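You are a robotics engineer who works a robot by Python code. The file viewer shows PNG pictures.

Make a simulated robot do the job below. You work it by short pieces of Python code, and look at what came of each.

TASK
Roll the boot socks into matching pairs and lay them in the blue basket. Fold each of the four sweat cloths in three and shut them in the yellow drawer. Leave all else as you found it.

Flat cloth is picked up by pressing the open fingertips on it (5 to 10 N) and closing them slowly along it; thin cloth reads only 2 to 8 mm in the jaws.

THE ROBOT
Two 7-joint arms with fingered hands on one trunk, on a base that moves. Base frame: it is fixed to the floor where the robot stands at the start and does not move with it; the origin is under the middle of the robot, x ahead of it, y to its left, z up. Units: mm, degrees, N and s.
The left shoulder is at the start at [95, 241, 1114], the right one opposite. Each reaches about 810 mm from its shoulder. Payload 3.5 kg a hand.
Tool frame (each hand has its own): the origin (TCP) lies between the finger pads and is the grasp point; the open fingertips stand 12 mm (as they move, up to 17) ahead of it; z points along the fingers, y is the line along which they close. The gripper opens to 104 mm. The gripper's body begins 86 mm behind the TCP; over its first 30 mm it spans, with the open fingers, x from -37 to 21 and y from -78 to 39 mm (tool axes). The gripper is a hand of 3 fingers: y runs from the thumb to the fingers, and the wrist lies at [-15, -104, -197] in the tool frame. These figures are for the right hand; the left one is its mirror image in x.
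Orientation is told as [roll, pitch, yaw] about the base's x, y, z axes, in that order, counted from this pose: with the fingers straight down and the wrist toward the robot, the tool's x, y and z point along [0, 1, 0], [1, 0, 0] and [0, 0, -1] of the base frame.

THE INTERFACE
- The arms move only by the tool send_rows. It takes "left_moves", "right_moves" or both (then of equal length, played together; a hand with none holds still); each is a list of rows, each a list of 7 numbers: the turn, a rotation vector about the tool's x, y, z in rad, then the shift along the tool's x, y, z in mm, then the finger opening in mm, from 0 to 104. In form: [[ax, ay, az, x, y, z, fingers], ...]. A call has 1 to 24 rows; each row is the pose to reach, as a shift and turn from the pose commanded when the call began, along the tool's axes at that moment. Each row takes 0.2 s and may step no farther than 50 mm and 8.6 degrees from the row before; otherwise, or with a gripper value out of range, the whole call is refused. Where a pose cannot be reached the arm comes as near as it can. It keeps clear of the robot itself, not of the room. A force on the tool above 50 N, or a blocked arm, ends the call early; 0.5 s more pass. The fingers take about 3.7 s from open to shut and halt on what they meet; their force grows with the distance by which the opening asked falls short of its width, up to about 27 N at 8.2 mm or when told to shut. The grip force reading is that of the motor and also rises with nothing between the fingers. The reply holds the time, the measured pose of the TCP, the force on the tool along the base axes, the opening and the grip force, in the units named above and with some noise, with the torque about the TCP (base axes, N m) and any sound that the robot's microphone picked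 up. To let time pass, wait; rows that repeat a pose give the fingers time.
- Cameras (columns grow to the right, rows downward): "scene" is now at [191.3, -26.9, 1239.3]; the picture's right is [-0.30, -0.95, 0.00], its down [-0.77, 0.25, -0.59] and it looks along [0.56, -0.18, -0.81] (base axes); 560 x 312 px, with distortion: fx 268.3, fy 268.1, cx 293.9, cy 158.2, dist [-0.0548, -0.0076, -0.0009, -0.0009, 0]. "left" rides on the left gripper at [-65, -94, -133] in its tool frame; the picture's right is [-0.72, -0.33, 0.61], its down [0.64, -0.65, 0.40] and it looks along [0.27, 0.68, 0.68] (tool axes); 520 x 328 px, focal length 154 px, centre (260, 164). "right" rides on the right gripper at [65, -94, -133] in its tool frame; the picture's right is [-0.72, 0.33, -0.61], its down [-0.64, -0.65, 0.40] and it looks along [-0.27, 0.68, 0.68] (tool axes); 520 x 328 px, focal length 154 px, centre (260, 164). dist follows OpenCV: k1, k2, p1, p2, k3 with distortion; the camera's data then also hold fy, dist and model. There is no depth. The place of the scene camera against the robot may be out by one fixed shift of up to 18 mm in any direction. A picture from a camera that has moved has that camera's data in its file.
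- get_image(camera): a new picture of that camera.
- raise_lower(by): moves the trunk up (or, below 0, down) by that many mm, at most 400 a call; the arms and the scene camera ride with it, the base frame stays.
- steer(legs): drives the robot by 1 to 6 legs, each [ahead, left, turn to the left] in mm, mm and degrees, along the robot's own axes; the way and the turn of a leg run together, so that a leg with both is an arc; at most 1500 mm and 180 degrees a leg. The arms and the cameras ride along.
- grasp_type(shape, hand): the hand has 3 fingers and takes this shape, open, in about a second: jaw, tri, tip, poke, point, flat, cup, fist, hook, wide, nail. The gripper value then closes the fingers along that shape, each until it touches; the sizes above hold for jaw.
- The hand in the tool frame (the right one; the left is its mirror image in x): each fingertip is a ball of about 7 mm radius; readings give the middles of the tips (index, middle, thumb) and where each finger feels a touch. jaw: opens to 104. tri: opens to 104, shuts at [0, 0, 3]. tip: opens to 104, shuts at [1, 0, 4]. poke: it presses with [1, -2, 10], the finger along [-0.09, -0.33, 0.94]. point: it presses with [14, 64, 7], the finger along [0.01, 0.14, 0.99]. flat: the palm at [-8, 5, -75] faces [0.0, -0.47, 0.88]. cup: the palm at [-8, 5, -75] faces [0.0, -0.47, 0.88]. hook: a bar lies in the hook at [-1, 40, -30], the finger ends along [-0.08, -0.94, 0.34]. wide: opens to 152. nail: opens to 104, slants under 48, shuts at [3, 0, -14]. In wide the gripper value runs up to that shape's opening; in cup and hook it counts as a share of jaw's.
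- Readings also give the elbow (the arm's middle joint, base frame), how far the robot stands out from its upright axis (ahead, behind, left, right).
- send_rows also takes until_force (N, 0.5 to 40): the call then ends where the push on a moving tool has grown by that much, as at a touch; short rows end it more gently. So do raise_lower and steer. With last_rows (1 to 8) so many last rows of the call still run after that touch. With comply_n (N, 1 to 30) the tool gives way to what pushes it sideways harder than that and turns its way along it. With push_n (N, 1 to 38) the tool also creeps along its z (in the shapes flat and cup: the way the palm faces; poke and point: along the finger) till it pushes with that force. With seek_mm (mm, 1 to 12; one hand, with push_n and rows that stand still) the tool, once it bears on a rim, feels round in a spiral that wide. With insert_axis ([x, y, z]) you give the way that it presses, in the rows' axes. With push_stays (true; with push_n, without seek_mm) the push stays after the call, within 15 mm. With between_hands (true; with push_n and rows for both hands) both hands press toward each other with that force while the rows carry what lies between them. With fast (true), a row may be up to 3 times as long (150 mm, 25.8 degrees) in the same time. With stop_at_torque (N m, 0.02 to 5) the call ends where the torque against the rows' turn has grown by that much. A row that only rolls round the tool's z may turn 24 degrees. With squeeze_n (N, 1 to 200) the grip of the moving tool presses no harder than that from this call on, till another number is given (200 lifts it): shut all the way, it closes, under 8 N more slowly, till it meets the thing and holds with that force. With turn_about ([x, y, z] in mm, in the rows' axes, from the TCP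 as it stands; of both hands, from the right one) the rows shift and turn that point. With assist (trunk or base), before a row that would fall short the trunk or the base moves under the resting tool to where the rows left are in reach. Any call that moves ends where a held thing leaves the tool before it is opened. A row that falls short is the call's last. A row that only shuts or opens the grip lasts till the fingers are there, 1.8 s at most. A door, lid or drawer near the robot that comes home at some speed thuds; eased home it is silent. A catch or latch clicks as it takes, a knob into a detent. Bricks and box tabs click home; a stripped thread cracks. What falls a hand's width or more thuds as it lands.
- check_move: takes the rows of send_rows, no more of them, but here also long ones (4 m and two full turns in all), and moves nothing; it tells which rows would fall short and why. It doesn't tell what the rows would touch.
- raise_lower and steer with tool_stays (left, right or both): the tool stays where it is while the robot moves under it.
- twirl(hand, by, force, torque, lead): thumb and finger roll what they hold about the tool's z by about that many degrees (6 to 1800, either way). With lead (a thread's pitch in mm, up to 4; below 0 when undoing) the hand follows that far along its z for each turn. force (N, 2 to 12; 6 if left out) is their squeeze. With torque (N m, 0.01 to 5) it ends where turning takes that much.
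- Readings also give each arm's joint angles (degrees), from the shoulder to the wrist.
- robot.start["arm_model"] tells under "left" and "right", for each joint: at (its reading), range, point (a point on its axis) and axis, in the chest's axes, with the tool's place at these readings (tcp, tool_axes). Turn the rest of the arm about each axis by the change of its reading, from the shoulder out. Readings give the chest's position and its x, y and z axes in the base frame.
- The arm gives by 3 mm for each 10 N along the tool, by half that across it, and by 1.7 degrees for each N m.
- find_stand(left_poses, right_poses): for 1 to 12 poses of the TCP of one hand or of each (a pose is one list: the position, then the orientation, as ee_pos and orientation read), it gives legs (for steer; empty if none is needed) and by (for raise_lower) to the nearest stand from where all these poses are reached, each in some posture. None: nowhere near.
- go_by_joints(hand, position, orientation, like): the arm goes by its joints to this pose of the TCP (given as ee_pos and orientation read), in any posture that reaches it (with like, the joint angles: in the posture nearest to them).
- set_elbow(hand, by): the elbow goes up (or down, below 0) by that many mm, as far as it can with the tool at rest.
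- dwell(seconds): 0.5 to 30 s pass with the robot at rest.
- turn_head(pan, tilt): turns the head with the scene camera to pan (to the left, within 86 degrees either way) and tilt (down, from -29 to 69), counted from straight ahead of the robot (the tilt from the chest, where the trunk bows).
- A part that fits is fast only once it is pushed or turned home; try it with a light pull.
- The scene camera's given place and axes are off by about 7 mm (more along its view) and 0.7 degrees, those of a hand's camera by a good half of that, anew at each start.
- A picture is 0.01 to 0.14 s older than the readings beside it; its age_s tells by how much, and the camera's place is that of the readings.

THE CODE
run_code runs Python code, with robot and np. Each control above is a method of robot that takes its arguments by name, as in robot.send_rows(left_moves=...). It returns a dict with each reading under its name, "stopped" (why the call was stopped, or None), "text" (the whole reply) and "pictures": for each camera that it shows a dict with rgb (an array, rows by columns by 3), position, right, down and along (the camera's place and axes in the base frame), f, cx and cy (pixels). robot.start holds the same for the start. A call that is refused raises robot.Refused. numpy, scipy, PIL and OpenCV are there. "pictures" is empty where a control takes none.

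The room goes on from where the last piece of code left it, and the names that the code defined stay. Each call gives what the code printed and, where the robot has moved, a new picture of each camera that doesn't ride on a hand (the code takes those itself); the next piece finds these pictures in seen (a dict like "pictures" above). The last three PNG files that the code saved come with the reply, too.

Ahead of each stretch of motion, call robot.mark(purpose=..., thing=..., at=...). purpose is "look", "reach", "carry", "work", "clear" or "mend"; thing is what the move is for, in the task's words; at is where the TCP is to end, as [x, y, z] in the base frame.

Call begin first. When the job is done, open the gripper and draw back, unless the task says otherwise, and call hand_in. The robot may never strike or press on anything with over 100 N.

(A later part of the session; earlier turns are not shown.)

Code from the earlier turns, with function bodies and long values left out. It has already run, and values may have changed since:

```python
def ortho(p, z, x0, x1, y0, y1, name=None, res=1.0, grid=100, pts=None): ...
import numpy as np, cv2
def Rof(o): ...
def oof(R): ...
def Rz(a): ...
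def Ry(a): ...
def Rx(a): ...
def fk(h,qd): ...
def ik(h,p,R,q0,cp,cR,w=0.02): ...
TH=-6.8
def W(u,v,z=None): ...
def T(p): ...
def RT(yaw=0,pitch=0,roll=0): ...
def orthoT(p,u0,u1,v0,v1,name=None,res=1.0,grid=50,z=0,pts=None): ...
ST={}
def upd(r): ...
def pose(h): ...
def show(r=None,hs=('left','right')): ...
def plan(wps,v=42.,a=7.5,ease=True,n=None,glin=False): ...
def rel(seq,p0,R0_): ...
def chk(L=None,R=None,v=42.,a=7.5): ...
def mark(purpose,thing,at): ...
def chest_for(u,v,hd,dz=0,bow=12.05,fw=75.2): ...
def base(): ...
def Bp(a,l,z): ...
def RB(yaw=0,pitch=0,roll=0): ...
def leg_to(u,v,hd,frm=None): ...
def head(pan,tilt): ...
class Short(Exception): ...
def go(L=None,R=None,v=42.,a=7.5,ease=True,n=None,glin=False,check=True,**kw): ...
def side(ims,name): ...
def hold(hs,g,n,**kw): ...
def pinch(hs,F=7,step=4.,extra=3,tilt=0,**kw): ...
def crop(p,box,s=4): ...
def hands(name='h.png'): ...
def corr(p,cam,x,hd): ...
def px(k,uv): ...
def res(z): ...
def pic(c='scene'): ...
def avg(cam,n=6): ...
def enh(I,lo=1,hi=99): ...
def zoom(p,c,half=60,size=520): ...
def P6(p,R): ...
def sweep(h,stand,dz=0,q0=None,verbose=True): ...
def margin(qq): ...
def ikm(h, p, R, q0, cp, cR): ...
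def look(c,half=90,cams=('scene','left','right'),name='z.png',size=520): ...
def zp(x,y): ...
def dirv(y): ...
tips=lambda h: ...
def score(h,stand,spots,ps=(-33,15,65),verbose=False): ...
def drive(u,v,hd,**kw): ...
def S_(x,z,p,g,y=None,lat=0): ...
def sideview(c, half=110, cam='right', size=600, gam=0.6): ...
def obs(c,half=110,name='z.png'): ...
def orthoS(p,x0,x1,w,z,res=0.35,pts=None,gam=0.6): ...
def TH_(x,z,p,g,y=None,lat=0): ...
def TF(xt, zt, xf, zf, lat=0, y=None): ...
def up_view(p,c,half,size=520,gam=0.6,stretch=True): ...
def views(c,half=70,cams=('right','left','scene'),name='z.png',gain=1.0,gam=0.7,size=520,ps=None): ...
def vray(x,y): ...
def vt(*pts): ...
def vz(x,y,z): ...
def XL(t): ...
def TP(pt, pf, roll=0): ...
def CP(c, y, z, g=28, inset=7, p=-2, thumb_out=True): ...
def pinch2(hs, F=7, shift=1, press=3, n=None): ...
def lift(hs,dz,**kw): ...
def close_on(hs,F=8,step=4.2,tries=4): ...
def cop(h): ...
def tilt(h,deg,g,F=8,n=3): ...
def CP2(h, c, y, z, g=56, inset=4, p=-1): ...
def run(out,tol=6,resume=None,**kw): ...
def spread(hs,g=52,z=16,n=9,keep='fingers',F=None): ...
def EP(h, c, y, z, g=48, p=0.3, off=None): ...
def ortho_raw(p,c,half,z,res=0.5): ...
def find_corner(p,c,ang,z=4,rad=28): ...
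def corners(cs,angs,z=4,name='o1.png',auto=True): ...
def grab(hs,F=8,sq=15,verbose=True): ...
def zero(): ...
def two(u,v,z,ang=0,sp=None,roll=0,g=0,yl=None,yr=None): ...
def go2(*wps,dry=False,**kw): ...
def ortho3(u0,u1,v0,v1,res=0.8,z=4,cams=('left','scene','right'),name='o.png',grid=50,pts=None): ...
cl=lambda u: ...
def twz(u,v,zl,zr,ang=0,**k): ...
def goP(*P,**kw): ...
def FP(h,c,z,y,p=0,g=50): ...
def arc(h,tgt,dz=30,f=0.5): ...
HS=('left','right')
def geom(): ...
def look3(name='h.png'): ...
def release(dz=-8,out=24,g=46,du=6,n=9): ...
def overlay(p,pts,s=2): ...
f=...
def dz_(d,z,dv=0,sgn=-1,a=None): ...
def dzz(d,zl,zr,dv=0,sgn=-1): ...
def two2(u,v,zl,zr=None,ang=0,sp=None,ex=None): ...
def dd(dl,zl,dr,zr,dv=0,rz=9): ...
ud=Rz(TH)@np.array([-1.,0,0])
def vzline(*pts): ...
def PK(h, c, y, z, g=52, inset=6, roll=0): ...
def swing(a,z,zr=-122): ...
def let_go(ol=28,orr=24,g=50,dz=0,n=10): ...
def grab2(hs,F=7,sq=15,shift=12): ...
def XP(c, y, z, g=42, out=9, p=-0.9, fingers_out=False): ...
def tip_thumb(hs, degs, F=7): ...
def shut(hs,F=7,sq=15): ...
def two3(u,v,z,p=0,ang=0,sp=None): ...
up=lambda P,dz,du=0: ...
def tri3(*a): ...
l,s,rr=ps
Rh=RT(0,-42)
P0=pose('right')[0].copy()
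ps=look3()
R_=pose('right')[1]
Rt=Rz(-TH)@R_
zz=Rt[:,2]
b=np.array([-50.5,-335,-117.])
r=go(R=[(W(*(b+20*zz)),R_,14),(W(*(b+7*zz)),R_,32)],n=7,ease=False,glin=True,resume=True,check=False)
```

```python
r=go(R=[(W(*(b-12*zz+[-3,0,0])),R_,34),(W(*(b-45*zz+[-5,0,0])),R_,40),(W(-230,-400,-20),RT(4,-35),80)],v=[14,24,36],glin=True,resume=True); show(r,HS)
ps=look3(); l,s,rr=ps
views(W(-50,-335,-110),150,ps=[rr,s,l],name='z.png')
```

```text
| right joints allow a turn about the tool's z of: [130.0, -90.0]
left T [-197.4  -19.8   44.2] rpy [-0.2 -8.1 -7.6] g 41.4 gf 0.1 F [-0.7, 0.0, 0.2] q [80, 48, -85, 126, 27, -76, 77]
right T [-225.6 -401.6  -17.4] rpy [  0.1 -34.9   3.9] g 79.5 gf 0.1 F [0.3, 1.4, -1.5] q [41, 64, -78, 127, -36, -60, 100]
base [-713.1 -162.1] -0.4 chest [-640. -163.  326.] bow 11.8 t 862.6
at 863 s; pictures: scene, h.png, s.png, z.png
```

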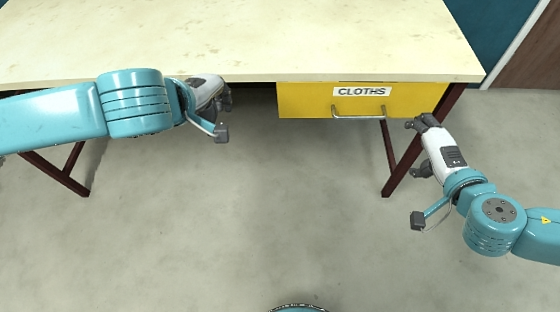

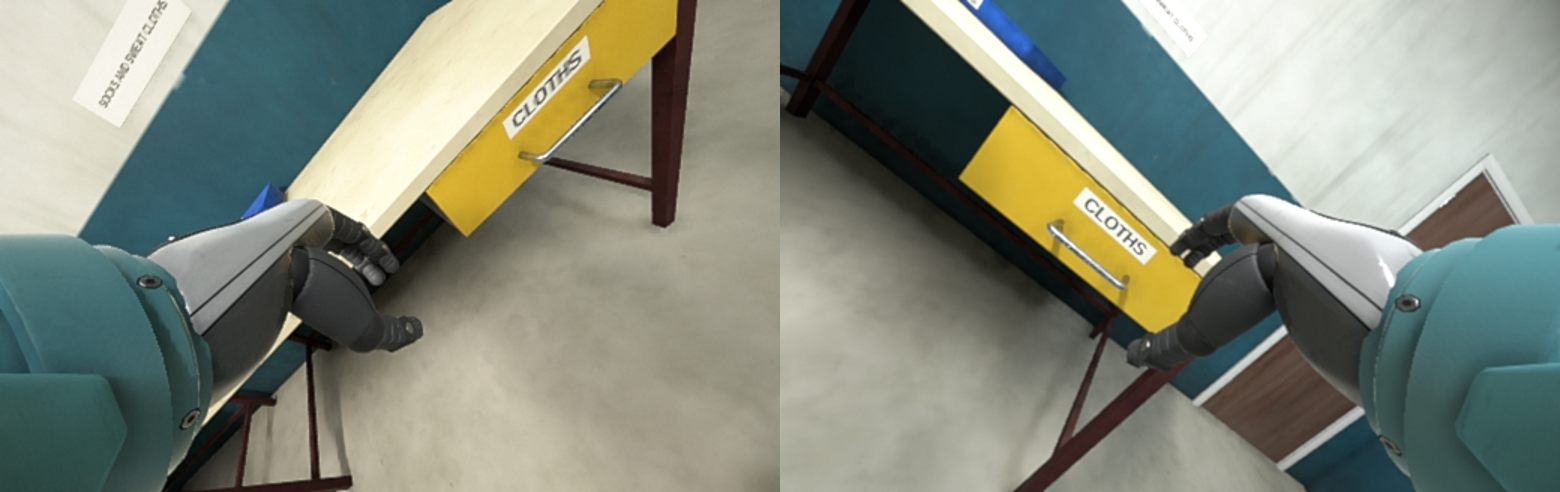

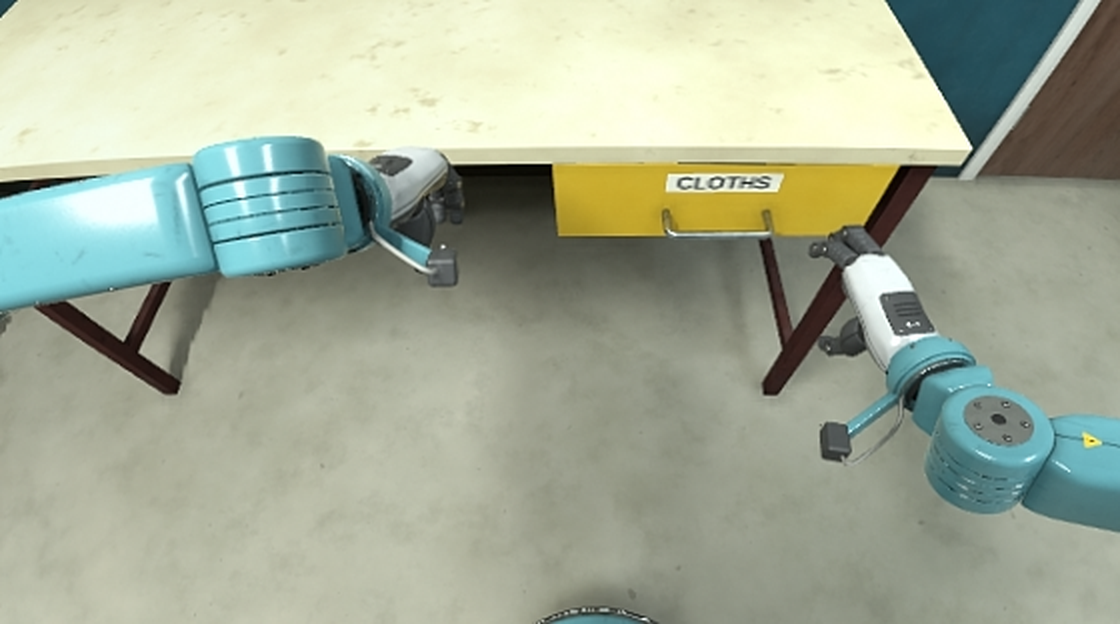

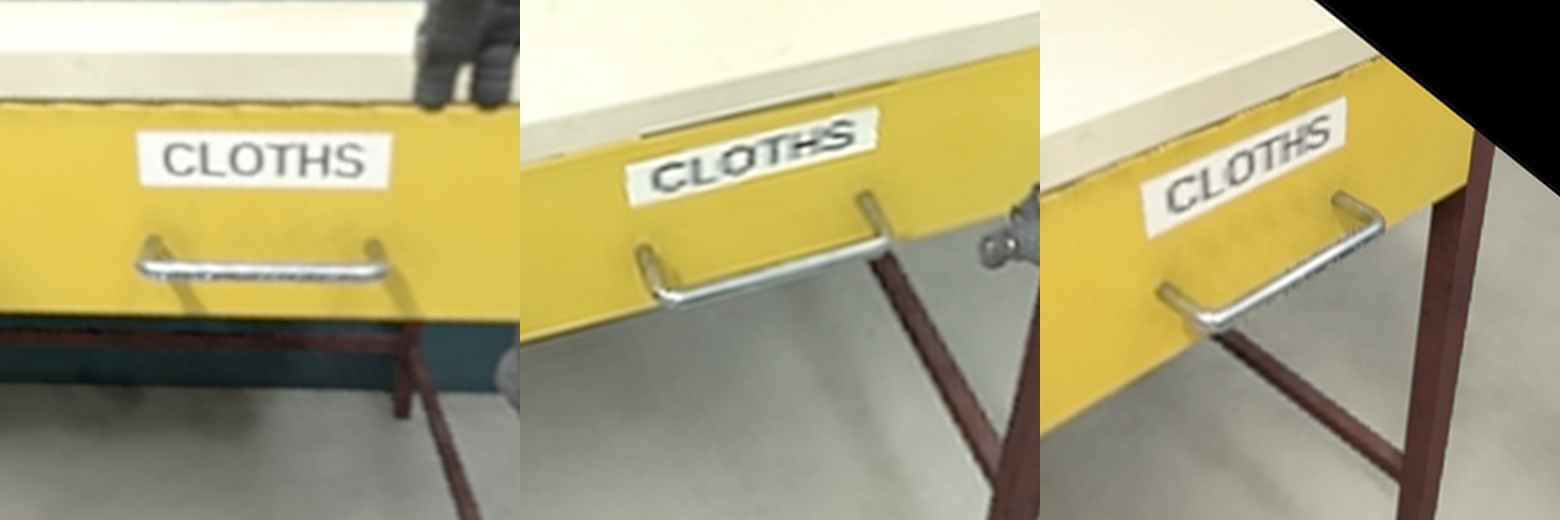

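```python
print(vt((148,268),(670,298),(1212,322)), vt((383,270),(886,243),(1380,222)))
print(vt((152,245),(646,252),(1165,292)))
```

```text
(array([ -50.1, -268.9, -116.7]), [1.0, 0.7, 0.3]) (array([ -52.3, -403.2, -115.3]), [2.6, 2.9, 0.7])
(array([ -12.4, -265.3, -116.4]), [0.7, 0.7, 0.5])
at 863 s; pictures: none, as the robot has not moved
```

Request:
hand_in()

```text
Handed in.
```

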